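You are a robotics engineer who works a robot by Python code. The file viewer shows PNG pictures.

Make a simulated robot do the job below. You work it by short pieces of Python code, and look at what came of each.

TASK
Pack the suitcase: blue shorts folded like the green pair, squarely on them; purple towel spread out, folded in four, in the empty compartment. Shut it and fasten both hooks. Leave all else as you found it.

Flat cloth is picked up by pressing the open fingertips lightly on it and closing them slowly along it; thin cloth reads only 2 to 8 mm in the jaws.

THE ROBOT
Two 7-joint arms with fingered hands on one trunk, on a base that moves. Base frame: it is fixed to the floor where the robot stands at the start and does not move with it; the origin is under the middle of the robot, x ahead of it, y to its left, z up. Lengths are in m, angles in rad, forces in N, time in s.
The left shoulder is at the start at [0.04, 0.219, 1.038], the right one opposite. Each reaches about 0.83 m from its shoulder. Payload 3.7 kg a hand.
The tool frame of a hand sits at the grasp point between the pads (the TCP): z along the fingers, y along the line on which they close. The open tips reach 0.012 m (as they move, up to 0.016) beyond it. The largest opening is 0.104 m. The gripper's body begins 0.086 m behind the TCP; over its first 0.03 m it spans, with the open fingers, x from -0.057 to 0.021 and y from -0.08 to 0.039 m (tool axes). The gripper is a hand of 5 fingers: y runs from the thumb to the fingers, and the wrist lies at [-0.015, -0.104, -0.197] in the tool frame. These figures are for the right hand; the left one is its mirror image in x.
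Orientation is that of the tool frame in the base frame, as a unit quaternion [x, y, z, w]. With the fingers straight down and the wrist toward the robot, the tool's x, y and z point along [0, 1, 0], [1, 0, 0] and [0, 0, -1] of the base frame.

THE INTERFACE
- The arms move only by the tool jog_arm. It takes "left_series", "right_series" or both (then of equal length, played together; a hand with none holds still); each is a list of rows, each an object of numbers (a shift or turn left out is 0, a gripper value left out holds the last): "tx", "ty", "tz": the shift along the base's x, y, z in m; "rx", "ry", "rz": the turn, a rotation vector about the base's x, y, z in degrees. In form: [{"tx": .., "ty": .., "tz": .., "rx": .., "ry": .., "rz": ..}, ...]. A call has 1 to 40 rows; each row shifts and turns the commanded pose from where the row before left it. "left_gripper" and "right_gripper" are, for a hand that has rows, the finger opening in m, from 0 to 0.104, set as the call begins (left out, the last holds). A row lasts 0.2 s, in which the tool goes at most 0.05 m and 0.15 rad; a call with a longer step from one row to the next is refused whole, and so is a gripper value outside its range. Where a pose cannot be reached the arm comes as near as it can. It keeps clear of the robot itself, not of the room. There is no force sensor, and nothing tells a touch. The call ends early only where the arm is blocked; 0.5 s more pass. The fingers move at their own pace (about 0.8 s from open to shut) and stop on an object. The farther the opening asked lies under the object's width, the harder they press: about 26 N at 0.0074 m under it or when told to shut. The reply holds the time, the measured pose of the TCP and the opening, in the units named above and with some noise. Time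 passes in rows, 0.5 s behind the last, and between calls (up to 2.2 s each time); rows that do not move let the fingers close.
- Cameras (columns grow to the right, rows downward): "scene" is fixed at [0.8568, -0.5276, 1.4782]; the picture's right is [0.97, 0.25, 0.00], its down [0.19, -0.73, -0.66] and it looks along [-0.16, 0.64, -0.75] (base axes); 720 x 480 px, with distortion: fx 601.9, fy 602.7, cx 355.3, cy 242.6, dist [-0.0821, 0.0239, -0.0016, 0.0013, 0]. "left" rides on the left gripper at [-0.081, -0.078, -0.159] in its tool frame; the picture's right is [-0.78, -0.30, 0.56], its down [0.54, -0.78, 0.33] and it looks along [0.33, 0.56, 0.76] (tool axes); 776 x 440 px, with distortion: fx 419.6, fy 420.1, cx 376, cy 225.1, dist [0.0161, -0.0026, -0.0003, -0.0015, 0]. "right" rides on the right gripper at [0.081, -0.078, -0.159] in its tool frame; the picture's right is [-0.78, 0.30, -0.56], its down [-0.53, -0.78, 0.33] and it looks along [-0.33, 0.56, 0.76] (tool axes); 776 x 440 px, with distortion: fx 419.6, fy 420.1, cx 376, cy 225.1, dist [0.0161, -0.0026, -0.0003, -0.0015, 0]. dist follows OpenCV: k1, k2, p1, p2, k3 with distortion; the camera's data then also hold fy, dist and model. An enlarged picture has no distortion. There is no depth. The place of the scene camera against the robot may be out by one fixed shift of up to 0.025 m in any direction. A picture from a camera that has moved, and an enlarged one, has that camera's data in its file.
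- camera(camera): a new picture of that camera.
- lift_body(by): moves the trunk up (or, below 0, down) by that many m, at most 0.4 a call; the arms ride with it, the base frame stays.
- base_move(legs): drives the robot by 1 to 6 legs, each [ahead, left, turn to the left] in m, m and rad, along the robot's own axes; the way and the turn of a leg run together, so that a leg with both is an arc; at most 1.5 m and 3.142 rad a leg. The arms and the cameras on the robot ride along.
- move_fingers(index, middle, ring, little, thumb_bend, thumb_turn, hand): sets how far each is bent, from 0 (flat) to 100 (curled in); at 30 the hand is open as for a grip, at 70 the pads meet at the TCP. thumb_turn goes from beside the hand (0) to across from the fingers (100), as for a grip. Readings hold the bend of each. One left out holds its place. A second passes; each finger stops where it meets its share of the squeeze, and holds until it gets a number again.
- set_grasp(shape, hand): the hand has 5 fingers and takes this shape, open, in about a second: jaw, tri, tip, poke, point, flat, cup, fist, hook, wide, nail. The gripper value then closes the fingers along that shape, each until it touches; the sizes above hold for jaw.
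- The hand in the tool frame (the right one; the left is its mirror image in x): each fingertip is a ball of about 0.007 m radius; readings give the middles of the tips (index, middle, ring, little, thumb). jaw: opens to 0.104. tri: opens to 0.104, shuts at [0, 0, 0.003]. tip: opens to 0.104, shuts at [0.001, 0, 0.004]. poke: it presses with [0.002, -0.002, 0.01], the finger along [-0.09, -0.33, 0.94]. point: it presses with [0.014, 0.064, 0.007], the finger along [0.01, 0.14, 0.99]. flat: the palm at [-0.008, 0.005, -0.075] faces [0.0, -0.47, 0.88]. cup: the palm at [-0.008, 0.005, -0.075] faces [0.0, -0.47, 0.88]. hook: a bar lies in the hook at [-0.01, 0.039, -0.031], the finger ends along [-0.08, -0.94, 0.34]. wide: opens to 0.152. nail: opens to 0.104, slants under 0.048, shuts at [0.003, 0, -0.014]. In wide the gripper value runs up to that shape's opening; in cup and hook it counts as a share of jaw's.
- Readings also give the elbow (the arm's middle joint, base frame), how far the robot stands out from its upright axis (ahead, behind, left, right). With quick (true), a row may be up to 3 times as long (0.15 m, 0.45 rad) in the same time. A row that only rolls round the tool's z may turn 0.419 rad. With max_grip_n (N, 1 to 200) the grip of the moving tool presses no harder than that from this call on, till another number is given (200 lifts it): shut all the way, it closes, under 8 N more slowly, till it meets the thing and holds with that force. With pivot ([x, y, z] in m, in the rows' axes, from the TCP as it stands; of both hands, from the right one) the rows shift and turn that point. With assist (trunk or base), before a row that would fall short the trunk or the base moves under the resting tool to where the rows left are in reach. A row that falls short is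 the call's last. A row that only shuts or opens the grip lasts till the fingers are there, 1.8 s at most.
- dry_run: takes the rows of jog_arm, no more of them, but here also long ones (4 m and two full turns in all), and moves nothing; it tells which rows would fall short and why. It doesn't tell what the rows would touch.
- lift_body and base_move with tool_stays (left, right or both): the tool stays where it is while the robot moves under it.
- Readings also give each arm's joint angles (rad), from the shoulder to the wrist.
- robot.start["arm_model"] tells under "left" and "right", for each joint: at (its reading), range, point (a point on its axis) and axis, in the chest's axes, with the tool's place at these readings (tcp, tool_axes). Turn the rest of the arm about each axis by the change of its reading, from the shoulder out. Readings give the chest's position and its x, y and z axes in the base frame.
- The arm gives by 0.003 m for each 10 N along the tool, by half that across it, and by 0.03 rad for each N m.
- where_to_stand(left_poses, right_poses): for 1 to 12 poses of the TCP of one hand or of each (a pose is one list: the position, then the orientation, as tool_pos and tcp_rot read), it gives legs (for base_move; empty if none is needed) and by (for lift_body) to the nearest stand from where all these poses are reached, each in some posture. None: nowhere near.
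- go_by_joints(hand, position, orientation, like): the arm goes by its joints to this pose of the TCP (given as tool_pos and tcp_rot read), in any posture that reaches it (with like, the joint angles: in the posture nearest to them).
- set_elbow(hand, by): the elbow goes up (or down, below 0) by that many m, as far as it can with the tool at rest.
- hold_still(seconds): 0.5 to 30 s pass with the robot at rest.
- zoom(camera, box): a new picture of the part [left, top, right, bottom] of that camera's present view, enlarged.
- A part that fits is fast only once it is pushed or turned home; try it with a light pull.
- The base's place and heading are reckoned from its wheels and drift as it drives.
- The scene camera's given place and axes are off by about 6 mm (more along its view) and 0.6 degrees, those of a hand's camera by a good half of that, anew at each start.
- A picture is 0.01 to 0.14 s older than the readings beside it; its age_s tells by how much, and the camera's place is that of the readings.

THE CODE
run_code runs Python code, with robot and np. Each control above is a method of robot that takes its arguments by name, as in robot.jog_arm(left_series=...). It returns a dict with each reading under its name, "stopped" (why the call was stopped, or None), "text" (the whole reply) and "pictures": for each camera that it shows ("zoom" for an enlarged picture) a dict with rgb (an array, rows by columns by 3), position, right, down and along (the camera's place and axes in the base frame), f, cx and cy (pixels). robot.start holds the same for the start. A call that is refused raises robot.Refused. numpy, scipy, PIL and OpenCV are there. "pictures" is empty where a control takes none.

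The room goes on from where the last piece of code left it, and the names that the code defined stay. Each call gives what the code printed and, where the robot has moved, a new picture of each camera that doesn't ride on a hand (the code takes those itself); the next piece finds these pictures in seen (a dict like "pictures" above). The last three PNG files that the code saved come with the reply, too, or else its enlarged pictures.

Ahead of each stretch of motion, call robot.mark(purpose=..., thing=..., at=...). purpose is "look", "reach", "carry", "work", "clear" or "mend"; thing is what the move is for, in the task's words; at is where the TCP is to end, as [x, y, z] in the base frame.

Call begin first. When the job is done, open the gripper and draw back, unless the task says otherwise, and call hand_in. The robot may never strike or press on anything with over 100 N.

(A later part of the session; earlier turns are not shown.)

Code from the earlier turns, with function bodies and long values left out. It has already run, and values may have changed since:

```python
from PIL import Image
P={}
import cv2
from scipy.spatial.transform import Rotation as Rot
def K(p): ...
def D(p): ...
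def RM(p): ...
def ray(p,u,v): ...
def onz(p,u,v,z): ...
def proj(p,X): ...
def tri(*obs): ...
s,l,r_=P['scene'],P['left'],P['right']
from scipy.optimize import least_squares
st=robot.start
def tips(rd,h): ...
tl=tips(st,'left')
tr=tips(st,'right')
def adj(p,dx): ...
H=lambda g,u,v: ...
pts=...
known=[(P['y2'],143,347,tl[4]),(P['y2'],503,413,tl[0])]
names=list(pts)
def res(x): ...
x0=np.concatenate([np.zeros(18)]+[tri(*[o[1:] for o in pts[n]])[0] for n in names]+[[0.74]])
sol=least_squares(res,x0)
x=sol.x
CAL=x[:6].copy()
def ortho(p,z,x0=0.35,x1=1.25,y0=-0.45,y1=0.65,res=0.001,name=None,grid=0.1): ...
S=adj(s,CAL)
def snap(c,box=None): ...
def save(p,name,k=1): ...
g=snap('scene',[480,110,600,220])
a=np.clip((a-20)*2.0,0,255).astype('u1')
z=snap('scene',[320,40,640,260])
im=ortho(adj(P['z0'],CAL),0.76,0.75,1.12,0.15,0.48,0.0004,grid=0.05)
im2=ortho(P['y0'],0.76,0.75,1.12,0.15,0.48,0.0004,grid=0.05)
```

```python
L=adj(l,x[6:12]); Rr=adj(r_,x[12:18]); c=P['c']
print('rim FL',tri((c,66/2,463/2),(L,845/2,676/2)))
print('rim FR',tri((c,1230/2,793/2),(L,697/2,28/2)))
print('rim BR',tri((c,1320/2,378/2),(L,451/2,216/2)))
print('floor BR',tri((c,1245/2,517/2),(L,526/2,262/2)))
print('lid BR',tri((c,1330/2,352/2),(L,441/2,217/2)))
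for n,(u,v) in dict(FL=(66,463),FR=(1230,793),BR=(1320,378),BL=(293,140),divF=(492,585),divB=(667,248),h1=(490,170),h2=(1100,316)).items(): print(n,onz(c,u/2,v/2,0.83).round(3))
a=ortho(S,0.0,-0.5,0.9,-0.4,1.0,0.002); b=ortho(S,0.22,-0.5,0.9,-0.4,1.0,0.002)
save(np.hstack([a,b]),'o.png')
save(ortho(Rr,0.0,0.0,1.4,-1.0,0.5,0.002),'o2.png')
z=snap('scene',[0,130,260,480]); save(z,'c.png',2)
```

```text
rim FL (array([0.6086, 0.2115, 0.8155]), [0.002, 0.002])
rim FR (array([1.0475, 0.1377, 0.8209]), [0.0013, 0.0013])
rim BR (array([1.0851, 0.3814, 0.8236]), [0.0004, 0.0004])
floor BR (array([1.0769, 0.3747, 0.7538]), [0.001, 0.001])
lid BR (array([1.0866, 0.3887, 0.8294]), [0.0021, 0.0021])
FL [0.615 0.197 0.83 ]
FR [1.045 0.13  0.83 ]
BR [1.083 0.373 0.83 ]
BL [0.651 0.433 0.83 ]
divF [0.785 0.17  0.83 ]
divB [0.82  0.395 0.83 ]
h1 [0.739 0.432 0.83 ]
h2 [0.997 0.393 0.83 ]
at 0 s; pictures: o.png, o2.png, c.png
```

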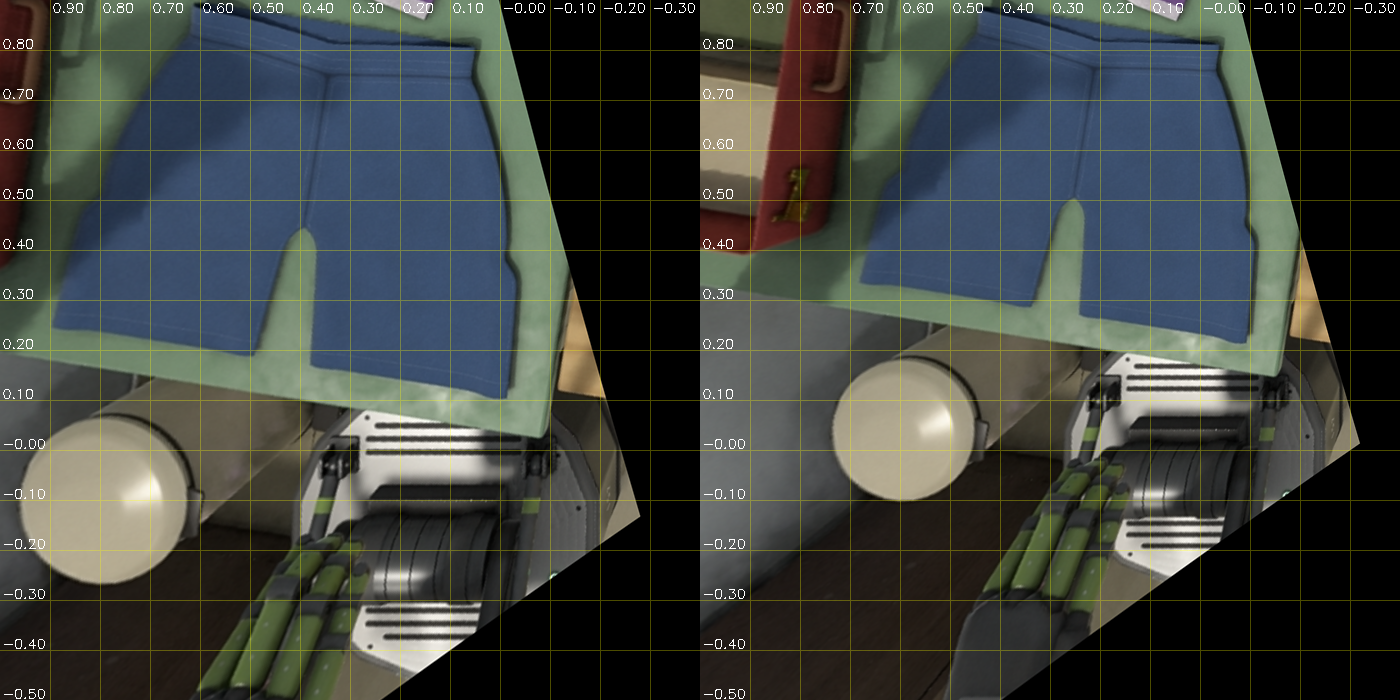

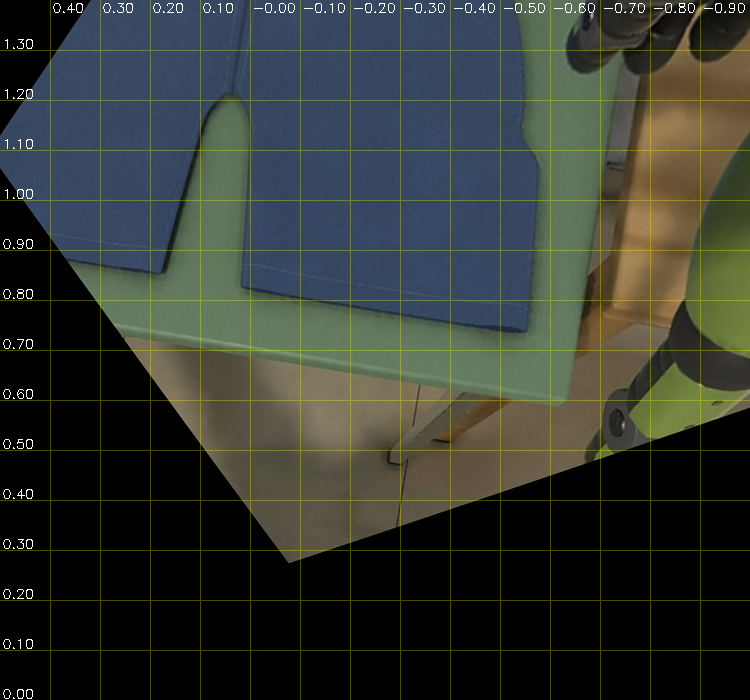

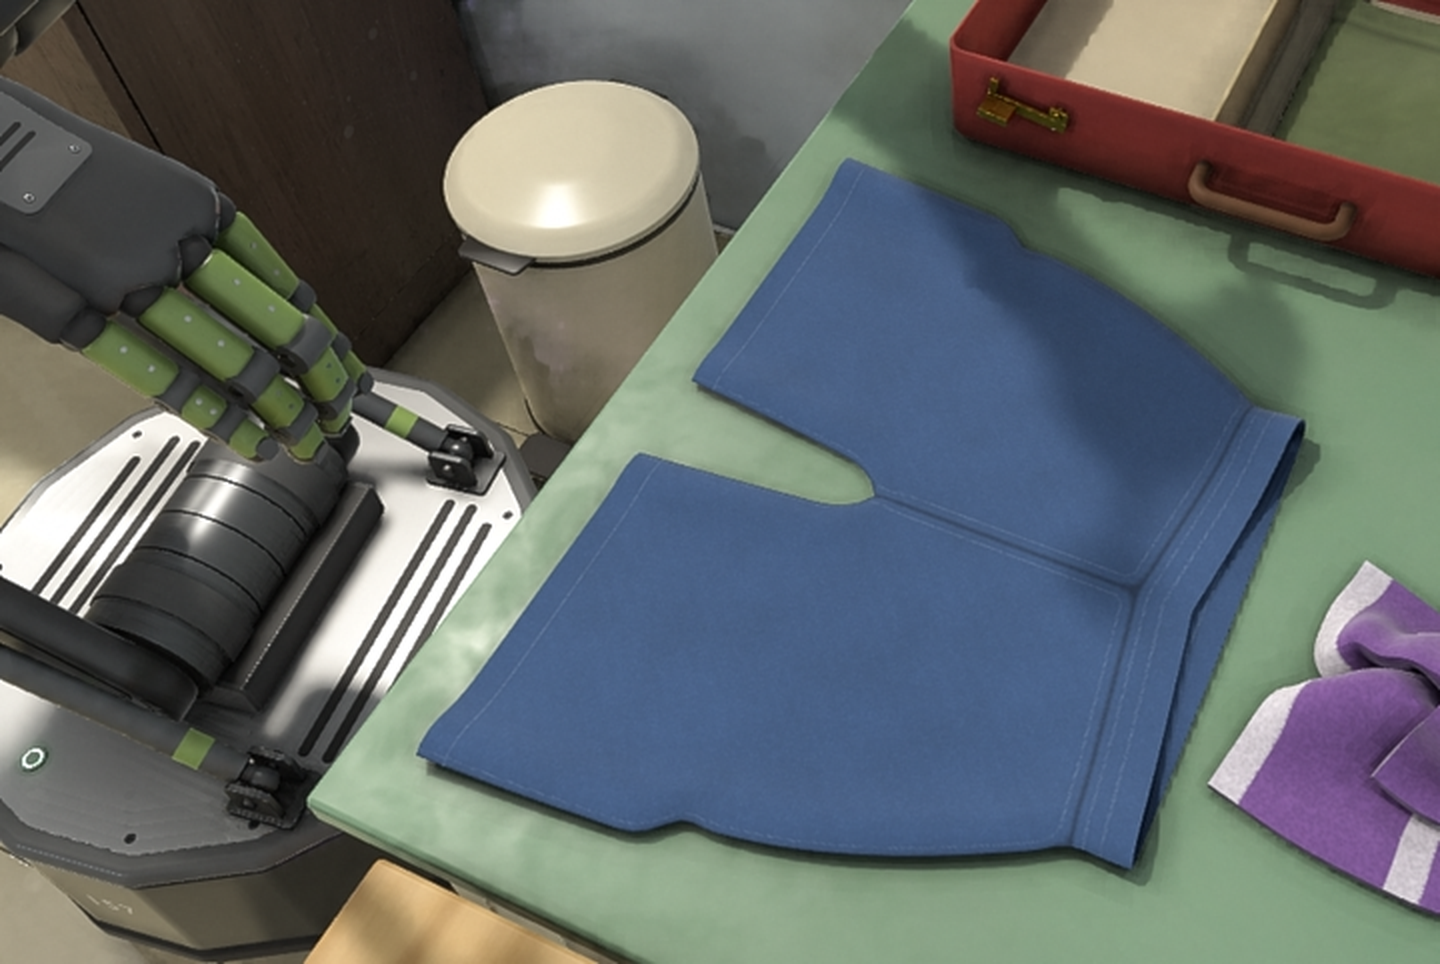

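```python
TH=np.radians(-9.0); RT=Rot.from_rotvec([0,0,TH])
def B(p): return RT.apply(np.array(p,float))      # table -> base
def T(p): return RT.inv().apply(np.array(p,float))
R0=Rot.from_matrix(np.array([[0,1,0],[1,0,0],[0,0,-1.]]).T)
def ori(psi,pitch=0,roll=0):
    # psi: heading of tool y from +u; pitch>0: fingers point toward tool +y (wrist lower/back); roll about closing axis
    return RT*Rot.from_euler('z',psi,degrees=True)*Rot.from_euler('y',-pitch,degrees=True)*Rot.from_euler('x',roll,degrees=True)*R0
def camT(p):
    q=dict(p)
    for k in('position','right','down','along'): q[k]=T(p[k])
    return q
AM=st['arm_model']
def fk(h,q):
    m=AM[h]; R=Rot.identity(); t=np.zeros(3); pts=[]
    for i in range(7):
        a=np.array(m['axis'][i]);a=a/np.linalg.norm(a); p=np.array(m['point'][i]); pts.append(R.apply(p)+t)
        Ri=Rot.from_rotvec(a*(q[i]-m['at'][i])); t=R.apply(p-Ri.apply(p))+t; R=R*Ri
    return R.apply(m['tcp'])+t, R*Rot.from_matrix(np.array(m['tool_axes']).T), np.array(pts)
def ik(h,pT,R,base,q0=None,ez=None):
    # base=(u,v,heading deg in table frame,chest z)
    Rb=Rot.from_euler('z',base[2],degrees=True); o=np.array([base[0],base[1],base[3]])
    p=Rb.inv().apply(np.array(pT)-o); Rc=Rb.inv()*RT.inv()*R
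    rg=np.array(AM[h]['range']); q0=np.array(AM[h]['at'] if q0 is None else q0)
    def f(q):
        a,b,pts=fk(h,q); e=[(a-p)*100,(b*Rc.inv()).as_rotvec()*30,(q-q0)*0.05]
        if ez is not None: e.append([(pts[3][2]+base[3]-ez)*3])
        return np.concatenate(e)
    so=least_squares(f,np.clip(q0,rg[:,0]+.031,rg[:,1]-.031),bounds=(rg[:,0]+.03,rg[:,1]-.03)); a,b,pts=fk(h,so.x)
    return so.x,round(float(np.linalg.norm(a-p)),4),(Rb.apply(pts)+o)
ST=camT(S)
for n in names: print(n,T(x[18+3*names.index(n):21+3*names.index(n)]).round(3))
print('bin pedal',onz(ST,100+48,130+166,0.02), 'bin foot',onz(ST,178,283,0.0),'leg',T([0.48,-0.28,0]),'wall',onz(ST,245,213,0.0), onz(ST,368,62,0.75))
o,d=ray(ST,30,95); print('chest edge',[ (B(o+d*t)).round(3) for t in (0.8,0.85,0.9,0.95,1.0,1.05)])
for base in [(0.22,0.05,0,1.14),(0.28,0.05,0,1.14),(0.28,0.05,0,1.2)]:
    print(base)
    for h,path in [('left',[((0.545,0.215,0.765),-65),((0.545,0.02,0.93),-65),((0.545,-0.17,0.78),-65)]),('right',[((0.84,0.125,0.765),65),((0.84,0.02,0.86),65),((0.84,-0.09,0.78),65)])]:
        q=None
        for p,ps in path:
            q,e,pts=ik(h,p,ori(ps),base,q,ez=1.02); print(' ',h,p,e,q.round(2),'elbow',pts[3].round(2),'wrist',pts[5].round(2))
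save(ortho(ST,0.752,0.42,1.2,-0.3,0.7,0.0008,grid=0.05),'o.png')
```

```text
crotch [0.656 0.018 0.75 ]
seam [0.805 0.018 0.753]
hLo [0.524 0.242 0.754]
hLi [0.526 0.046 0.753]
hRi [ 0.525 -0.01   0.752]
hRo [ 0.524 -0.203  0.754]
wR [ 0.857 -0.119  0.754]
wL [0.856 0.149 0.765]
towel [ 0.875 -0.067  0.752]
pivA [0.649 0.289 0.797]
tabA [0.601 0.276 0.796]
tabA2 [0.621 0.274 0.796]
pivB [0.933 0.29  0.797]
hand1 [0.745 0.293 0.789]
hand2 [0.836 0.293 0.79 ]
gr1 [0.971 0.464 0.758]
gr2 [0.988 0.446 0.756]
bin pedal [-0.06344517  0.31379585  0.02      ] bin foot [-0.02074901  0.40258118  0.        ] leg [ 0.51789205 -0.20146419  0.        ] wall [0.01891594 0.74466426 0.        ] [0.49129856 0.6584211  0.75      ]
chest edge [array([ 0.334, -0.077,  1.067]), array([ 0.302, -0.048,  1.042]), array([ 0.27 , -0.019,  1.017]), array([0.238, 0.011, 0.991]), array([0.206, 0.04 , 0.966]), array([0.174, 0.069, 0.941])]
(0.22, 0.05, 0, 1.14)
  left (0.545, 0.215, 0.765) 0.0 [ 0.58  1.14 -1.12  2.19  1.09 -0.77 -0.18] elbow [0.35 0.55 1.02] wrist [0.51 0.32 0.96]
  left (0.545, 0.02, 0.93) 0.0 [ 1.12  0.46 -1.17  2.26  1.04 -1.4   0.51] elbow [0.52 0.39 1.02] wrist [0.51 0.12 1.13]
  left (0.545, -0.17, 0.78) 0.0 [ 1.18 -0.1  -1.75  1.59  0.74 -0.95  0.78] elbow [0.55 0.22 1.02] wrist [ 0.51 -0.07  0.98]
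  right (0.84, 0.125, 0.765) 0.0398 [ 1.52  0.04 -2.2   1.08 -1.57  0.29 -2.97] elbow [ 0.57 -0.16  1.11] wrist [0.73 0.03 0.96]
  right (0.84, 0.02, 0.86) 0.0412 [ 1.76  0.33 -2.2   1.42 -1.57  0.35 -2.97] elbow [ 0.56 -0.26  1.19] wrist [ 0.72 -0.06  1.04]
  right (0.84, -0.09, 0.78) 0.0459 [ 1.74  0.4  -2.54  1.42 -1.64  0.01 -2.97] elbow [ 0.55 -0.28  1.18] wrist [ 0.71 -0.16  0.96]
(0.28, 0.05, 0, 1.14)
  left (0.545, 0.215, 0.765) 0.0 [ 0.28  1.21 -0.95  2.36  0.91 -0.77 -0.09] elbow [0.36 0.56 1.02] wrist [0.51 0.32 0.96]
  left (0.545, 0.02, 0.93) 0.0 [ 1.13  0.43 -1.24  2.45  0.96 -1.48  0.72] elbow [0.59 0.38 1.02] wrist [0.51 0.12 1.13]
  left (0.545, -0.17, 0.78) 0.0 [ 1.18 -0.14 -1.82  1.74  0.63 -1.05  0.99] elbow [0.6  0.21 1.02] wrist [ 0.51 -0.07  0.98]
  right (0.84, 0.125, 0.765) 0.0199 [ 1.54  0.08 -2.18  1.22 -1.57  0.32 -2.97] elbow [ 0.63 -0.18  1.12] wrist [0.77 0.03 0.96]
  right (0.84, 0.02, 0.86) 0.0256 [ 1.78  0.4  -2.19  1.57 -1.58  0.38 -2.97] elbow [ 0.61 -0.28  1.19] wrist [ 0.76 -0.06  1.05]
  right (0.84, -0.09, 0.78) 0.0314 [ 1.78  0.48 -2.54  1.57 -1.67  0.03 -2.97] elbow [ 0.6  -0.3   1.18] wrist [ 0.74 -0.16  0.97]
(0.28, 0.05, 0, 1.2)
  left (0.545, 0.215, 0.765) 0.0 [-0.04  1.02 -0.69  2.2   0.89 -0.79 -0.33] elbow [0.33 0.53 1.02] wrist [0.51 0.32 0.96]
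  left (0.545, 0.02, 0.93) 0.0 [ 0.88  0.45 -1.27  2.41  0.74 -1.44  0.57] elbow [0.55 0.39 1.02] wrist [0.51 0.12 1.13]
  left (0.545, -0.17, 0.78) 0.0 [ 0.96 -0.11 -1.8   1.62  0.48 -1.    0.86] elbow [0.57 0.22 1.02] wrist [ 0.51 -0.07  0.98]
  right (0.84, 0.125, 0.765) 0.0228 [ 1.44  0.02 -2.28  1.1  -1.58  0.2  -2.97] elbow [ 0.63 -0.16  1.15] wrist [0.76 0.03 0.96]
  right (0.84, 0.02, 0.86) 0.0233 [ 1.72  0.32 -2.32  1.48 -1.58  0.22 -2.97] elbow [ 0.62 -0.25  1.23] wrist [ 0.76 -0.07  1.05]
  right (0.84, -0.09, 0.78) 0.0067 [ 1.55  0.4  -2.54  1.15 -2.83 -0.38 -1.83] elbow [ 0.61 -0.28  1.18] wrist [ 0.8  -0.2   0.96]
at 0 s; pictures: o.png
```

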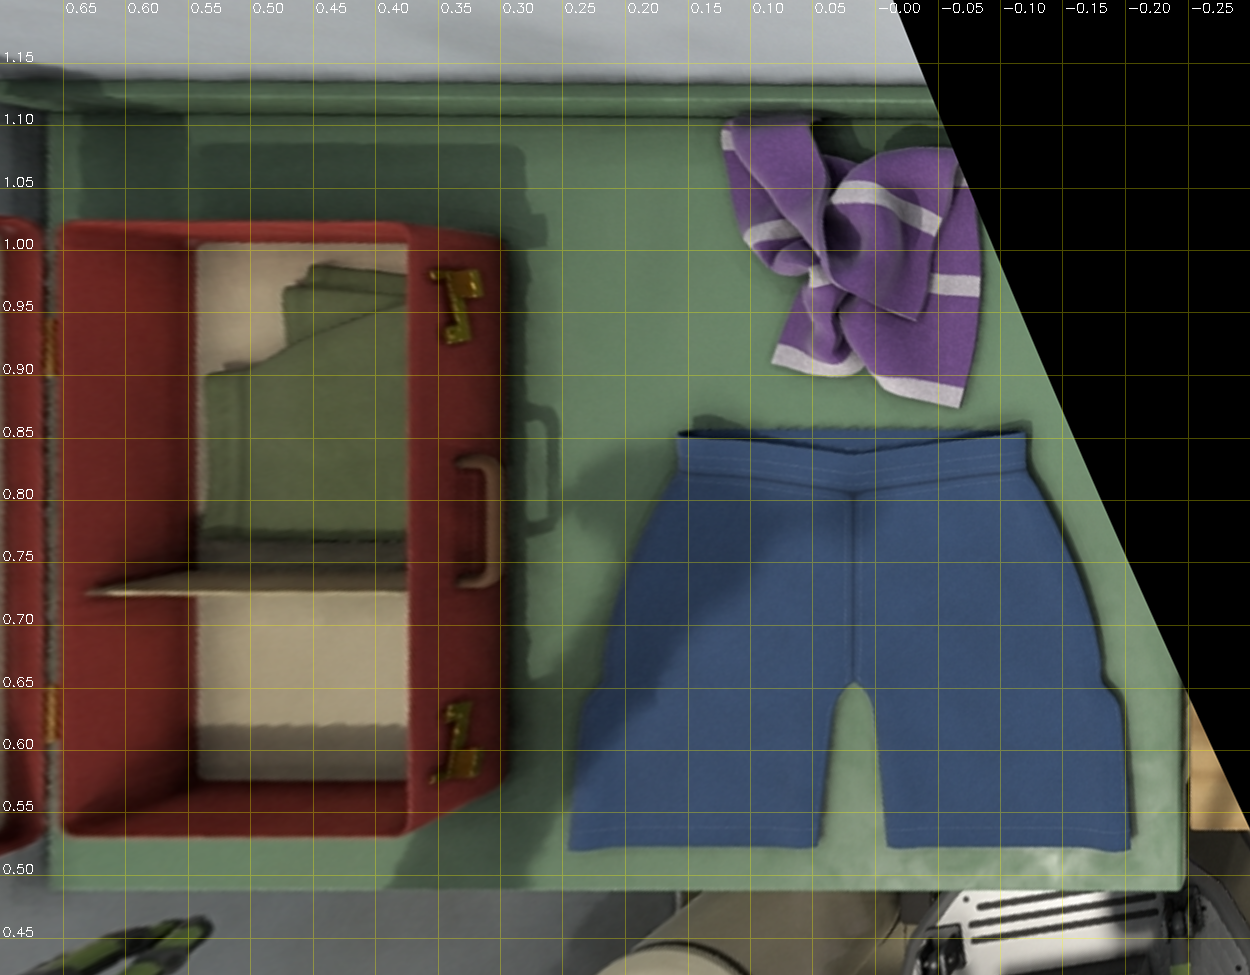

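```python
from scipy.spatial.transform import Slerp
from scipy.interpolate import PchipInterpolator
RD=dict(st); CMD={}
def upd(r):
    for k,v in r.items():
        if k!='pictures': RD[k]=v
    return r
def pose(h): return T(RD[h+'_tool_pos']),Rot.from_quat(RD[h+'_tcp_rot'])
def sync(*hs):
    for h in hs or ('left','right'): CMD[h]=pose(h)
sync()
def mkrows(p0,R0_,seq):
    rows=[]
    for p,R in seq:
        d=B(np.array(p)-p0); w=np.degrees((R*R0_.inv()).as_rotvec())
        rows.append(dict(zip(['tx','ty','tz','rx','ry','rz'],[float(v) for v in np.r_[d,w]]))); p0=np.array(p,float);R0_=R
    return rows
def path(start,wps,n=None,step=0.035,astep=0.12,ease=True):
    # smooth path through waypoints (pos in table frame, Rot)
    ps=np.array([start[0]]+[w[0] for w in wps],float); Rs=[start[1]]+[w[1] for w in wps]
    seg=[max(np.linalg.norm(ps[i+1]-ps[i])/step,(Rs[i+1]*Rs[i].inv()).magnitude()/astep,1e-3) for i in range(len(wps))]
    t=np.r_[0,np.cumsum(seg)]
    if n is None: n=max(1,int(np.ceil(t[-1]*(1.2 if ease else 1))))
    a=np.arange(1,n+1)/n
    if ease and n>2: a=0.7*a+0.3*(1-np.cos(np.pi*a))/2
    tt=np.clip(a*t[-1],0,t[-1]); f=PchipInterpolator(t,ps); sl=Slerp(t,Rot.concatenate(Rs))
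    return [(f(k),sl(k)) for k in tt]
def show(r=None):
    if r is not None and r.get('stopped'): print('STOPPED',r['stopped'])
    for h in('left','right'):
        p,R=pose(h); print(h,'T',p.round(4),'err',((p-CMD[h][0])*1000).round(1),'aerr',round(np.degrees((R*CMD[h][1].inv()).magnitude()),1),'w',RD[h+'_grip_width'],'elb',T(RD[h+'_elbow']).round(2),'q',RD[h+'_joint angles'])
    print('t',RD['time'],'base',RD['robot x, y, heading'],'chest',RD['chest position'])
def play(left=None,right=None,lg=None,rg=None,quiet=False,**kw):
    a={}; n=max(len(left or []),len(right or []))
    for h,sq,g in(('left',left,lg),('right',right,rg)):
        if sq is None: continue
        sq=list(sq)+[sq[-1]]*(n-len(sq)); a[h+'_series']=mkrows(*CMD[h],sq)
        if g is not None: a[h+'_gripper']=g
    r=upd(robot.jog_arm(**a,**kw))
    for h,sq in(('left',left),('right',right)):
        if sq is not None: CMD[h]=(np.array(sq[-1][0],float),sq[-1][1])
    extra=[ln for ln in r['text'].split('\n') if ln.split(':')[0] not in st]
    if extra: print('TEXT',extra)
    if not quiet or r.get('stopped'): show(r)
    return r
def go(left=None,right=None,n=None,step=0.035,ease=True,**kw):
    if n is None: n=max(len(path(CMD[h],w,step=step,ease=ease)) for h,w in(('left',left),('right',right)) if w)
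    return play(path(CMD['left'],left,n,ease=ease) if left else None,path(CMD['right'],right,n,ease=ease) if right else None,**kw)
def dry(left=None,right=None,shift=(0,0,0)):
    a={}
    for h,w in(('left',left),('right',right)):
        if w: a[h+'_series']=mkrows(*CMD[h],[(np.array(p)-np.array(shift),R) for p,R in w])
    r=robot.dry_run(**a); print(r['text']); return r
def mark(purpose,thing,pT): robot.mark(purpose=purpose,thing=thing,at=[float(v) for v in B(pT)])
base=(0.22,0.035,9,1.14)
for h,pth,q in [('left',[((0.545,0.215,0.765),-65),((0.545,0.02,0.91),-65),((0.545,-0.16,0.78),-65)],None),('right',[((0.84,0.125,0.765),65),((0.84,0.02,0.85),65),((0.84,-0.08,0.78),65)],[1.33,0.927,-0.737,2.162,1.19,-1.88,0.96])]:
    for p,ps in pth:
        q,e,pts=ik(h,p,ori(ps),base,q,ez=1.02); print(' ',h,p,e,q.round(2),'elbow',pts[3].round(2),'wrist',pts[5].round(2))
sh=(0.22,0.035,0.10)
_=dry([((0.545,0.215,0.765),ori(-65)),((0.545,0.02,0.91),ori(-65)),((0.545,-0.16,0.78),ori(-65))],[((0.84,0.125,0.765),ori(65)),((0.84,0.02,0.85),ori(65)),((0.84,-0.08,0.78),ori(65))],sh)
_=dry([((0.84,0.125,0.765),ori(-65)),((0.84,0.02,0.85),ori(-65)),((0.84,-0.08,0.78),ori(-65))],[((0.545,0.215,0.765),ori(65)),((0.545,0.02,0.91),ori(65)),((0.545,-0.16,0.78),ori(65))],sh)
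```

```text
left (0.545, 0.215, 0.765) 0.0 [ 0.84  1.   -1.35  2.07  1.23 -0.79 -0.31] elbow [0.33 0.53 1.02] wrist [0.51 0.32 0.96]
  left (0.545, 0.02, 0.91) 0.0 [ 1.14  0.38 -1.27  2.16  1.06 -1.29  0.38] elbow [0.48 0.4  1.02] wrist [0.51 0.12 1.11]
  left (0.545, -0.16, 0.78) 0.0 [ 1.18 -0.17 -1.76  1.57  0.8  -0.91  0.66] elbow [0.52 0.23 1.02] wrist [ 0.51 -0.06  0.98]
  right (0.84, 0.125, 0.765) 0.0 [ 1.15  0.14 -1.28  0.75  1.45 -0.83 -0.55] elbow [ 0.58 -0.16  1.02] wrist [0.81 0.02 0.96]
  right (0.84, 0.02, 0.85) 0.0 [ 1.11  0.45 -1.01  1.15  1.34 -1.11 -0.49] elbow [ 0.57 -0.26  1.02] wrist [ 0.81 -0.08  1.05]
  right (0.84, -0.08, 0.78) 0.0 [ 1.06  0.65 -1.17  1.09  1.61 -0.94 -0.76] elbow [ 0.55 -0.31  1.02] wrist [ 0.81 -0.18  0.98]
right hand would fall short: row 1, 2, 3 (row 1: joint 7 at its end (1 is at the shoulder); short by 0.079 m and 0.175 rad; another posture of the arm reaches the last pose; with assist the robot looks for a place from which the rows are in reach)
left fingertips at the last pose, as now bent (base frame): [[0.3, -0.3, 0.678], [0.316, -0.297, 0.677], [0.333, -0.293, 0.681], [0.346, -0.286, 0.7], [0.273, -0.186, 0.679]]
right fingertips at the last pose, as now bent (base frame): [[0.621, -0.159, 0.678], [0.636, -0.167, 0.677], [0.65, -0.177, 0.681], [0.661, -0.187, 0.7], [0.56, -0.259, 0.679]]
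left hand would fall short: row 3 (row 3: joint 2, 4 at its end (1 is at the shoulder); short by 0.098 m and 0.0 rad; no clear posture reaches the last pose from here; it does with the base 0.071 m ahead and -0.071 to the left; with assist the robot looks for a place from which the rows are in reach)
right hand would fall short: row 3 (row 3: joint 3, 7 at its end (1 is at the shoulder); short by 0.012 m and 0.0 rad; another posture of the arm reaches the last pose; with assist the robot looks for a place from which the rows are in reach)
left fingertips at the last pose, as now bent (base frame): [[0.603, -0.267, 0.678], [0.62, -0.264, 0.677], [0.637, -0.26, 0.681], [0.65, -0.253, 0.7], [0.577, -0.153, 0.679]]
right fingertips at the last pose, as now bent (base frame): [[0.317, -0.192, 0.678], [0.332, -0.2, 0.677], [0.346, -0.21, 0.681], [0.357, -0.22, 0.7], [0.257, -0.292, 0.679]]
at 0 s; pictures: scene
```

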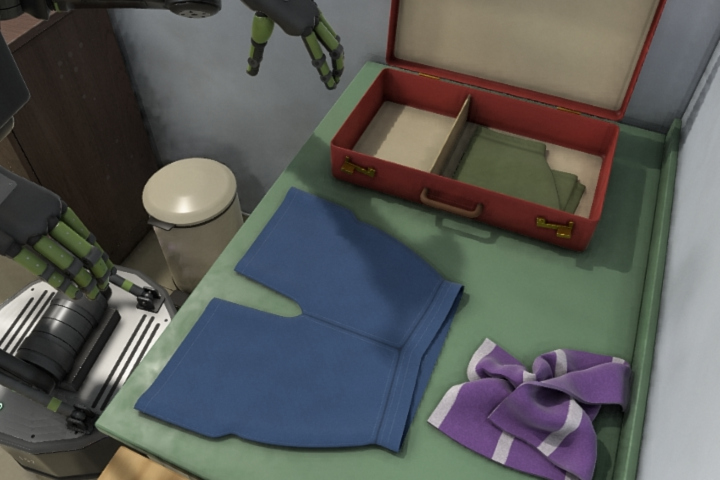

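```python
mark('reach','blue shorts, left hem corner',(0.545,0.215,0.85))
go(left=[((0.545,0.215,0.85),ori(-65))],lg=0.05)
print(RD['left_fingertips'],RD['left_bend'])
P['l1']=snap('left')
r=upd(robot.lift_body(by=0.10,tool_stays='left')); show(r)
r=upd(robot.base_move(legs=[[0.22,0,0]],tool_stays='left')); show(r); print(r['text'][:300])
P['l2']=snap('left'); P['r2']=snap('right')
save(np.vstack([P['l1']['rgb'],P['l2']['rgb']]),'a.png',1.4); save(P['r2'],'b.png',1.5)
print(RD['stands out'])
```

```text
TEXT ["left joints allow a turn about the tool's z of: [0.873, -3.491]"]
left T [0.5434 0.2151 0.8513] err [-1.6  0.1  1.3] aerr 0.2 w 0.0496 elb [0.25 0.39 0.93] q [1.147, 0.456, -0.71, 1.272, 1.395, -1.539, -0.693]
right T [ 0.4665 -0.1596  0.976 ] err [-0.2  0.2 -0.2] aerr 0.1 w 0.1035 elb [ 0.31 -0.42  1.  ] q [1.33, 0.927, -0.735, 2.162, -1.95, 1.883, -2.176]
t 3.6 base [0.0012, -0.0014, -0.003] chest [0.0023, -0.0007, 1.0372]
[[-0.0062, 0.0311, 0.0038], [0.0108, 0.0322, 0.004], [0.0268, 0.0326, -0.0004], [0.0419, 0.0352, -0.012], [0.0005, -0.0331, 0.0034]] [51.0, 51.0, 51.0, 51.0, 50.0, 100.0]
left T [0.5439 0.2156 0.8503] err [-1.1  0.6  0.3] aerr 0.2 w 0.0496 elb [0.23 0.39 0.99] q [0.986, 0.456, -0.754, 1.227, 1.351, -1.374, -0.817]
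right T [ 0.4673 -0.1603  1.0754] err [ 0.6 -0.5 99.2] aerr 0.1 w 0.1035 elb [ 0.31 -0.42  1.1 ] q [1.328, 0.929, -0.733, 2.162, -1.951, 1.883, -2.178]
t 5.7 base [0.0012, -0.0014, -0.003] chest [0.0028, -0.0007, 1.1371]
left T [0.5437 0.2142 0.8511] err [-1.3 -0.8  1.1] aerr 0.3 w 0.0496 elb [0.31 0.51 0.96] q [0.536, 0.871, -0.668, 2.218, 1.281, -1.29, -0.318]
right T [ 0.684  -0.1269  1.0765] err [217.2  32.9 100.3] aerr 0.2 w 0.1035 elb [ 0.53 -0.39  1.1 ] q [1.328, 0.927, -0.733, 2.161, -1.951, 1.883, -2.178]
t 10.8 base [0.2216, 0.0009, -0.004] chest [0.2218, -0.0013, 1.1371]
time: 10.8
left_tool_pos: [0.5705, 0.1265, 0.8511]
left_tcp_rot: [0.991, 0.137, -0.002, 0.0]
left_grip_width: 0.0496
left_shape: jaw
left_bend: [51.0, 51.0, 51.0, 51.0, 50.0, 100.0]
left_fingertips: [[-0.0062, 0.0311, 0.0038], [0.0108, 0.0322, 0.004], [0.0268, 0.0326, -0.0004], [0.0419, 0.0352, -0.0
[0.51, 0.36, 0.53, 0.54]
at 11 s; pictures: scene, a.png, b.png
```

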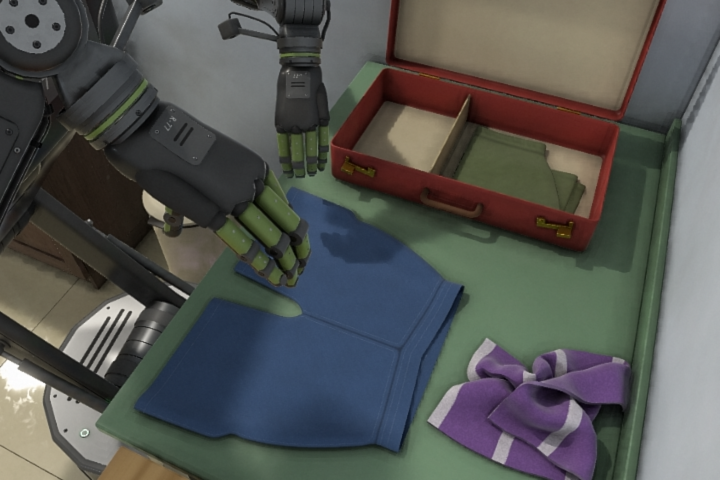

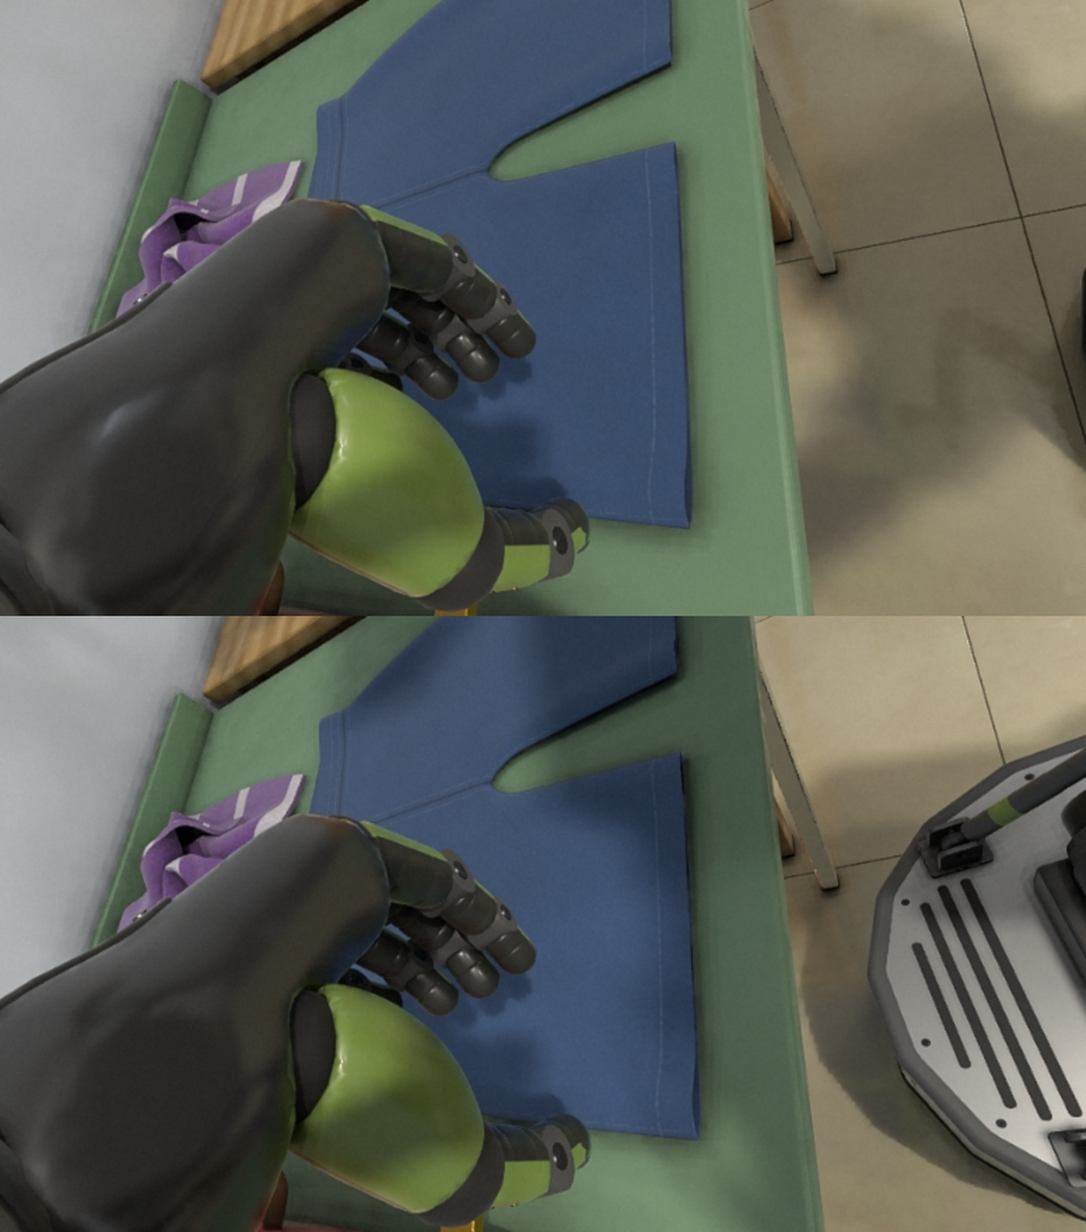

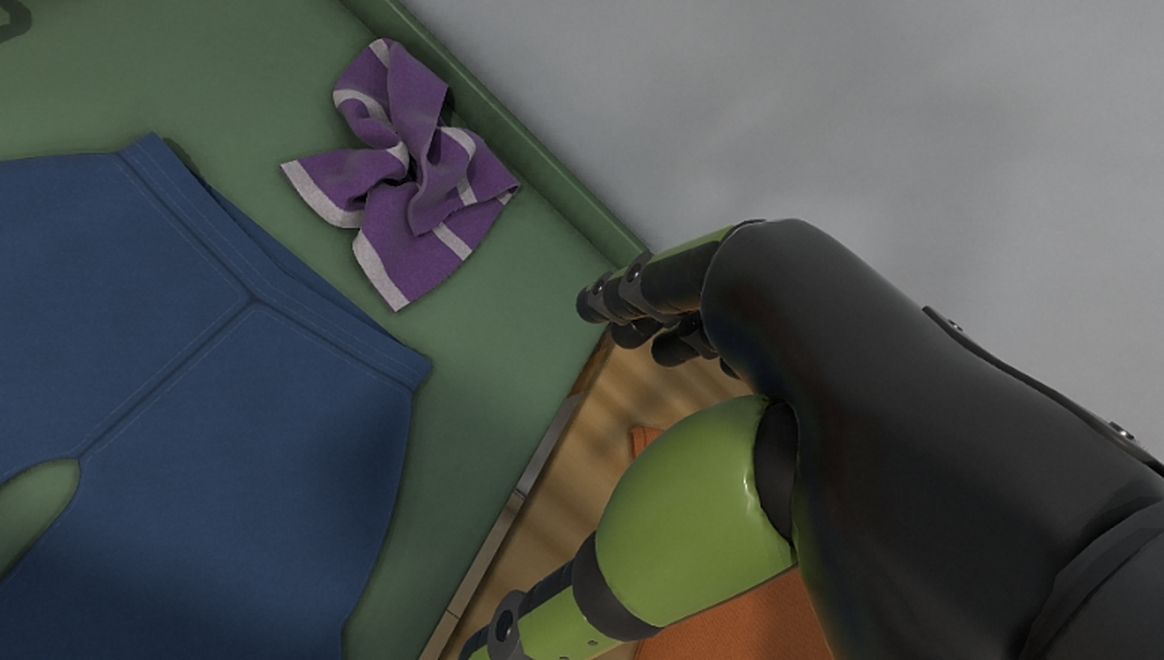

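```python
sync('right')
def curbase():
    c=T(RD['chest position']); return (c[0],c[1],np.degrees(RD['robot x, y, heading'][2]-TH),c[2])
def fkT(h,q,base=None):
    base=base or curbase(); Rb=Rot.from_euler('z',base[2],degrees=True); o=np.array([base[0],base[1],base[3]])
    a,b,pts=fk(h,q); return Rb.apply(a)+o,Rb*b,Rb.apply(pts)+o
q1,e,pts=ik('right',(0.83,0.115,0.87),ori(65),curbase(),[1.15,0.3,-1.2,1.0,1.45,-0.9,-0.55],ez=1.04); print(q1.round(2),e)
q0=np.array(RD['right_joint angles'])
for a in np.linspace(0,1,9):
    p,R,pts=fkT('right',q0+(q1-q0)*a); print(p.round(3),R.apply([0,0,1]).round(2))
l1,l2,r2=[camT(P[k]) for k in('l1','l2','r2')]; lT=camT(l); rT=camT(r_)
print('hLo',tri((lT,1059/2,751/2),(l1,688/1.4,527/1.4)))
print('crotch',tri((lT,1495/2,262/2),(l1,488/1.4,169/1.4),(rT,417/2,193/2)))
print('hLi',tri((l1,675/1.4,143/1.4),(rT,155/2,298/2)))
print('hRi',tri((l1,671/1.4,64/1.4),(rT,271/2,390/2)))
print('crotch',tri((l2,491/1.4,(781-616)/1.4),(r2,80/1.5,459/1.5)))
print('wR',tri((l2,321/1.4,(718-616)/1.4),(r2,432/1.5,366/1.5)))
print('towel',tri((l2,303/1.4,(775-616)/1.4),(r2,397/1.5,311/1.5)))
print('wL',tri((ST,927/2,571/2),(r2,153/1.5,131/1.5)))
print('hLo l2',onz(l2,698/1.4,(1138-616)/1.4,0.75),onz(l1,688/1.4,527/1.4,0.75))
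```

```text
[ 1.22  0.25 -1.12  1.05  1.3  -1.08 -0.33] 0.0
[ 0.682 -0.128  1.079] [-0.  0. -1.]
[ 0.642 -0.005  1.091] [-0.38  0.46 -0.8 ]
[0.613 0.078 1.17 ] [-0.65  0.73 -0.21]
[0.653 0.11  1.27 ] [-0.5   0.71  0.49]
[0.766 0.105 1.316] [0.09 0.49 0.87]
[0.894 0.089 1.262] [0.74 0.24 0.64]
[0.965 0.085 1.125] [ 1.    0.07 -0.05]
[0.937 0.096 0.97 ] [ 0.68  0.01 -0.73]
[0.83  0.115 0.87 ] [-0.  0. -1.]
hLo (array([0.5244, 0.2416, 0.7612]), [0.0004, 0.0004])
crotch (array([0.6586, 0.0157, 0.7478]), [0.003, 0.0031, 0.0022])
hLi (array([0.5278, 0.0429, 0.7494]), [0.0008, 0.0008])
hRi (array([ 0.5278, -0.0132,  0.7489]), [0.0017, 0.0017])
crotch (array([0.653 , 0.013 , 0.7524]), [0.0019, 0.0019])
wR (array([ 0.8497, -0.1195,  0.7639]), [0.0052, 0.0052])
towel (array([ 0.8724, -0.0694,  0.7558]), [0.0043, 0.0043])
wL (array([0.8537, 0.1471, 0.7606]), [0.0036, 0.0036])
hLo l2 [0.52420676 0.23845936 0.75      ] [0.52873529 0.24140827 0.75      ]
at 11 s; pictures: none, as the robot has not moved
```

```python
from scipy.optimize import minimize
rg=np.array(AM['right']['range'])
q1,e,pts=ik('right',(0.835,0.118,0.84),ori(62),curbase(),q1,ez=1.04); print(q1.round(2),e)
def trace(qs,m=5):
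    out=[fkT('right',qs[0])]
    for a,b in zip(qs[:-1],qs[1:]):
        for t in np.linspace(0,1,m+1)[1:]: out.append(fkT('right',a+(b-a)*t))
    return out
def unpack(z): return [q0,np.r_[z[:5],0.12,z[5]],np.r_[z[6:11],-0.12,z[11]],q1]
def resid(z):
    tr=trace(unpack(z),3); e=[]
    for a,b in zip(tr[:-1],tr[1:]):
        e+=list(b[0]-a[0])+list(0.15*(b[1]*a[1].inv()).as_rotvec())+list(0.5*(b[2][3]-a[2][3]))
        e.append(3*max(0,0.86-b[0][2])*(b is not tr[-1]))
    return np.array(e)
z0=np.r_[1.4,0.5,-1.4,1.3,-1.6,-2.8,1.4,0.4,-1.4,1.2,1.4,0.1]
lo=np.r_[rg[[0,1,2,3,4,6],0],rg[[0,1,2,3,4,6],0]]+0.1; hi=np.r_[rg[[0,1,2,3,4,6],1],rg[[0,1,2,3,4,6],1]]-0.1
so=least_squares(resid,z0,bounds=(lo,hi),max_nfev=40); QS=unpack(so.x)
for q in QS: print(q.round(2))
for p,R,pts in trace(QS,4): print(p.round(3),R.apply([0,0,1]).round(2),pts[3].round(2))
```

```text
[ 1.23  0.24 -1.24  1.    1.33 -0.96 -0.28] 0.0
[ 1.33  0.93 -0.73  2.16 -1.95  1.88 -2.18]
[ 1.51  1.11 -1.9   1.95 -1.96  0.12 -0.42]
[ 1.51  0.71 -1.94  1.63  1.66 -0.12 -2.07]
[ 1.23  0.24 -1.24  1.    1.33 -0.96 -0.28]
[ 0.682 -0.128  1.079] [-0.  0. -1.] [ 0.52 -0.39  1.1 ]
[ 0.713 -0.055  1.043] [-0.03  0.4  -0.92] [ 0.52 -0.4   1.11]
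[ 0.733 -0.009  1.01 ] [-0.04  0.75 -0.66] [ 0.51 -0.41  1.12]
[0.746 0.005 0.982] [ 0.03  0.95 -0.3 ] [ 0.5  -0.42  1.12]
[ 0.753 -0.015  0.957] [0.2  0.98 0.08] [ 0.49 -0.43  1.12]
[0.774 0.01  0.961] [0.37 0.9  0.23] [ 0.51 -0.4   1.12]
[0.808 0.023 0.954] [0.62 0.75 0.24] [ 0.53 -0.38  1.12]
[0.831 0.032 0.923] [0.82 0.57 0.06] [ 0.55 -0.36  1.12]
[0.826 0.054 0.884] [ 0.86  0.46 -0.24] [ 0.57 -0.33  1.12]
[0.848 0.076 0.876] [ 0.83  0.29 -0.48] [ 0.58 -0.29  1.1 ]
[0.859 0.092 0.868] [ 0.68  0.11 -0.73] [ 0.59 -0.26  1.08]
[0.854 0.105 0.856] [ 0.39  0.   -0.92] [ 0.59 -0.22  1.06]
[0.835 0.118 0.84 ] [-0. -0. -1.] [ 0.59 -0.19  1.04]
at 11 s; pictures: none, as the robot has not moved
```

```python
def gbj(h,q):
    p,R,_=fkT(h,q)
    r=upd(robot.go_by_joints(hand=h,position=[float(v) for v in B(p)],orientation=[float(v) for v in (RT*R).as_quat()],like=[float(v) for v in q]))
    CMD[h]=(p,RT*R); show(r); return r
mark('reach','blue shorts, left waist corner',(0.835,0.118,0.84))
for q in QS[1:]:
    r=gbj('right',q)
    if r['stopped']: break
P['r3']=snap('right'); save(P['r3'],'b.png',1.5)
```

```text
left T [0.5442 0.2142 0.851 ] err [-0.8 -0.8  1. ] aerr 0.3 w 0.0496 elb [0.31 0.51 0.96] q [0.539, 0.871, -0.668, 2.217, 1.283, -1.292, -0.316]
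right T [ 0.7533 -0.0148  0.9573] err [-0.   0.1 -0.1] aerr 0.2 w 0.1037 elb [ 0.49 -0.43  1.12] q [1.468, 1.127, -1.836, 1.969, -1.958, 0.152, -0.435]
t 14.1 base [0.2215, 0.0009, -0.004] chest [0.2219, -0.0016, 1.1359]
left T [0.5441 0.2147 0.8508] err [-0.9 -0.3  0.8] aerr 0.3 w 0.0496 elb [0.31 0.51 0.96] q [0.538, 0.871, -0.667, 2.218, 1.283, -1.292, -0.316]
right T [0.8263 0.0542 0.883 ] err [0.6 0.7 0. ] aerr 0.2 w 0.1037 elb [ 0.57 -0.33  1.11] q [1.471, 0.728, -1.883, 1.642, 1.543, -0.157, -1.977]
t 18.9 base [0.2215, 0.0009, -0.004] chest [0.2224, -0.0009, 1.1363]
left T [0.544  0.2152 0.8507] err [-1.   0.2  0.7] aerr 0.4 w 0.0496 elb [0.31 0.51 0.96] q [0.536, 0.873, -0.668, 2.22, 1.281, -1.29, -0.316]
right T [0.8357 0.1194 0.8392] err [ 0.2  0.9 -0. ] aerr 0.4 w 0.1037 elb [ 0.59 -0.19  1.03] q [1.213, 0.244, -1.201, 1.016, 1.293, -0.988, -0.278]
t 22.1 base [0.2215, 0.0009, -0.004] chest [0.2228, -0.0003, 1.1372]
at 22 s; pictures: scene, b.png
```

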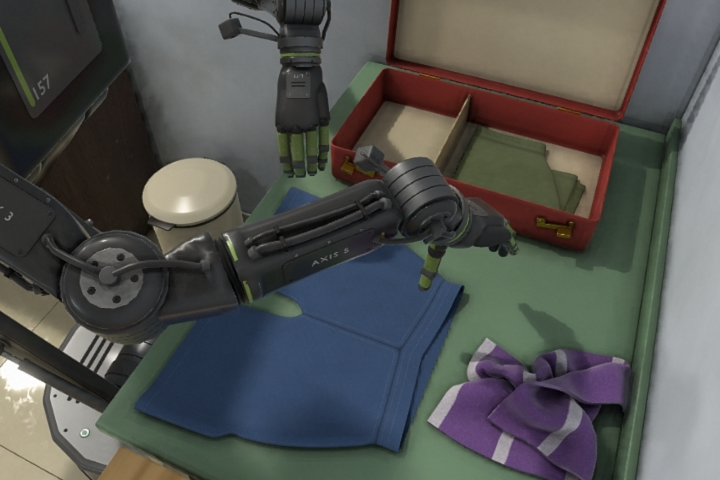

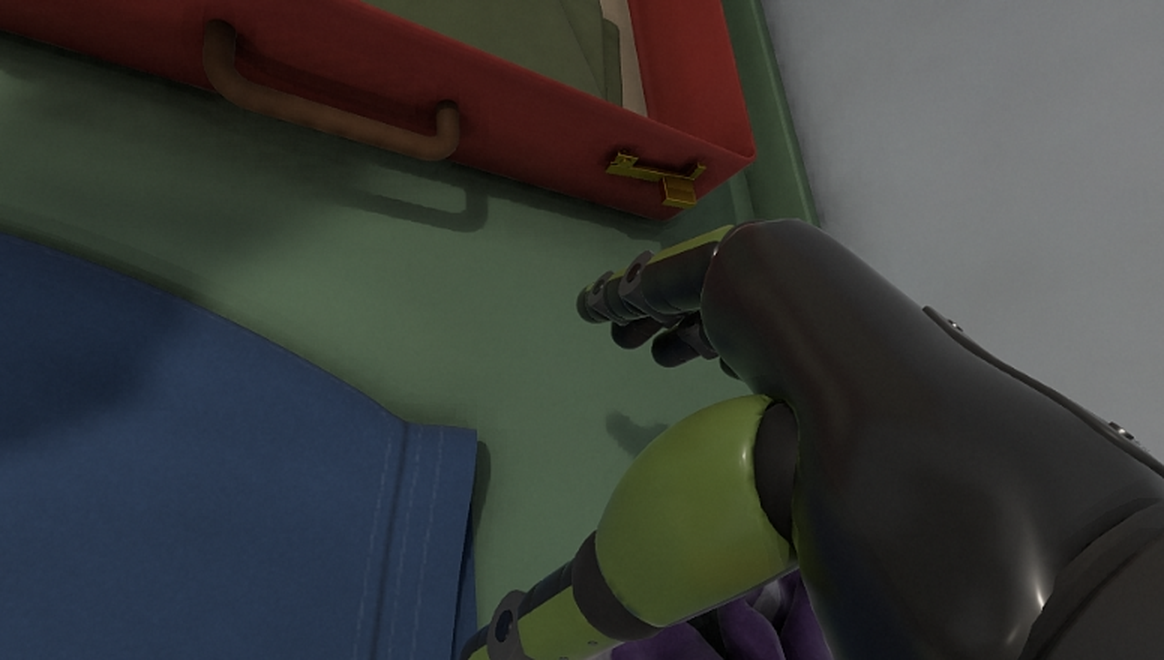

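```python
r3=camT(P['r3'])
print('wL',tri((r2,153/1.5,131/1.5),(r3,477/1.5,430/1.5)), 'band',tri((r2,117/1.5,152/1.5),(r3,409/1.5,422/1.5)))
print('pivB',tri((r3,623/1.5,160/1.5),(camT(adj(P['z2'],CAL)),222,182)))
print('hand2',tri((r3,446/1.5,108/1.5),(camT(adj(P['z0'],CAL)),202,364)))
def tipsT(h): 
    p,R=pose(h); return p+(RT.inv()*R).apply(np.array(RD[h+'_fingertips']))
mark('reach','blue shorts, left hem and waist corners',(0.551,0.203,0.775))
go(left=[((0.551,0.203,0.778),ori(-65))],right=[((0.828,0.116,0.778),ori(62))],rg=0.05,step=0.025)
print(tipsT('left').round(4),tipsT('right').round(4))
def both(name='a.png',k=1.4):
    P['l']=camT(snap('left')); P['r']=camT(snap('right')); save(np.vstack([P['l']['rgb'],P['r']['rgb']]),name,k)
both()
```

```text
wL (array([0.8537, 0.1467, 0.7532]), [0.0013, 0.0013]) band (array([0.8246, 0.1498, 0.7486]), [0.0015, 0.0015])
pivB (array([0.9324, 0.2931, 0.7883]), [0.0034, 0.0034])
hand2 (array([0.8347, 0.2995, 0.7769]), [0.0044, 0.0044])
TEXT ["left joints allow a turn about the tool's z of: [3.316, -2.269]", "right joints allow a turn about the tool's z of: [1.92, -0.524]"]
left T [0.5504 0.2018 0.7784] err [-0.6 -1.2  0.4] aerr 0.3 w 0.0496 elb [0.3  0.49 0.94] q [0.429, 0.805, -0.759, 2.098, 1.136, -1.161, -0.412]
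right T [0.8287 0.1159 0.7781] err [ 0.7 -0.1  0.1] aerr 0.4 w 0.0498 elb [ 0.58 -0.19  1.  ] q [1.112, 0.227, -1.206, 0.96, 1.264, -0.892, -0.339]
t 24.0 base [0.2215, 0.0009, -0.004] chest [0.2227, -0.0005, 1.1372]
[[0.5578 0.1709 0.7746]
 [0.5737 0.1771 0.7743]
 [0.5884 0.1834 0.7787]
 [0.6032 0.1874 0.7902]
 [0.537  0.2321 0.775 ]] [[0.8375 0.1471 0.7734]
 [0.8526 0.1387 0.7738]
 [0.8684 0.1331 0.7778]
 [0.8814 0.1267 0.79  ]
 [0.8136 0.0864 0.7758]]
at 24 s; pictures: scene, a.png
```

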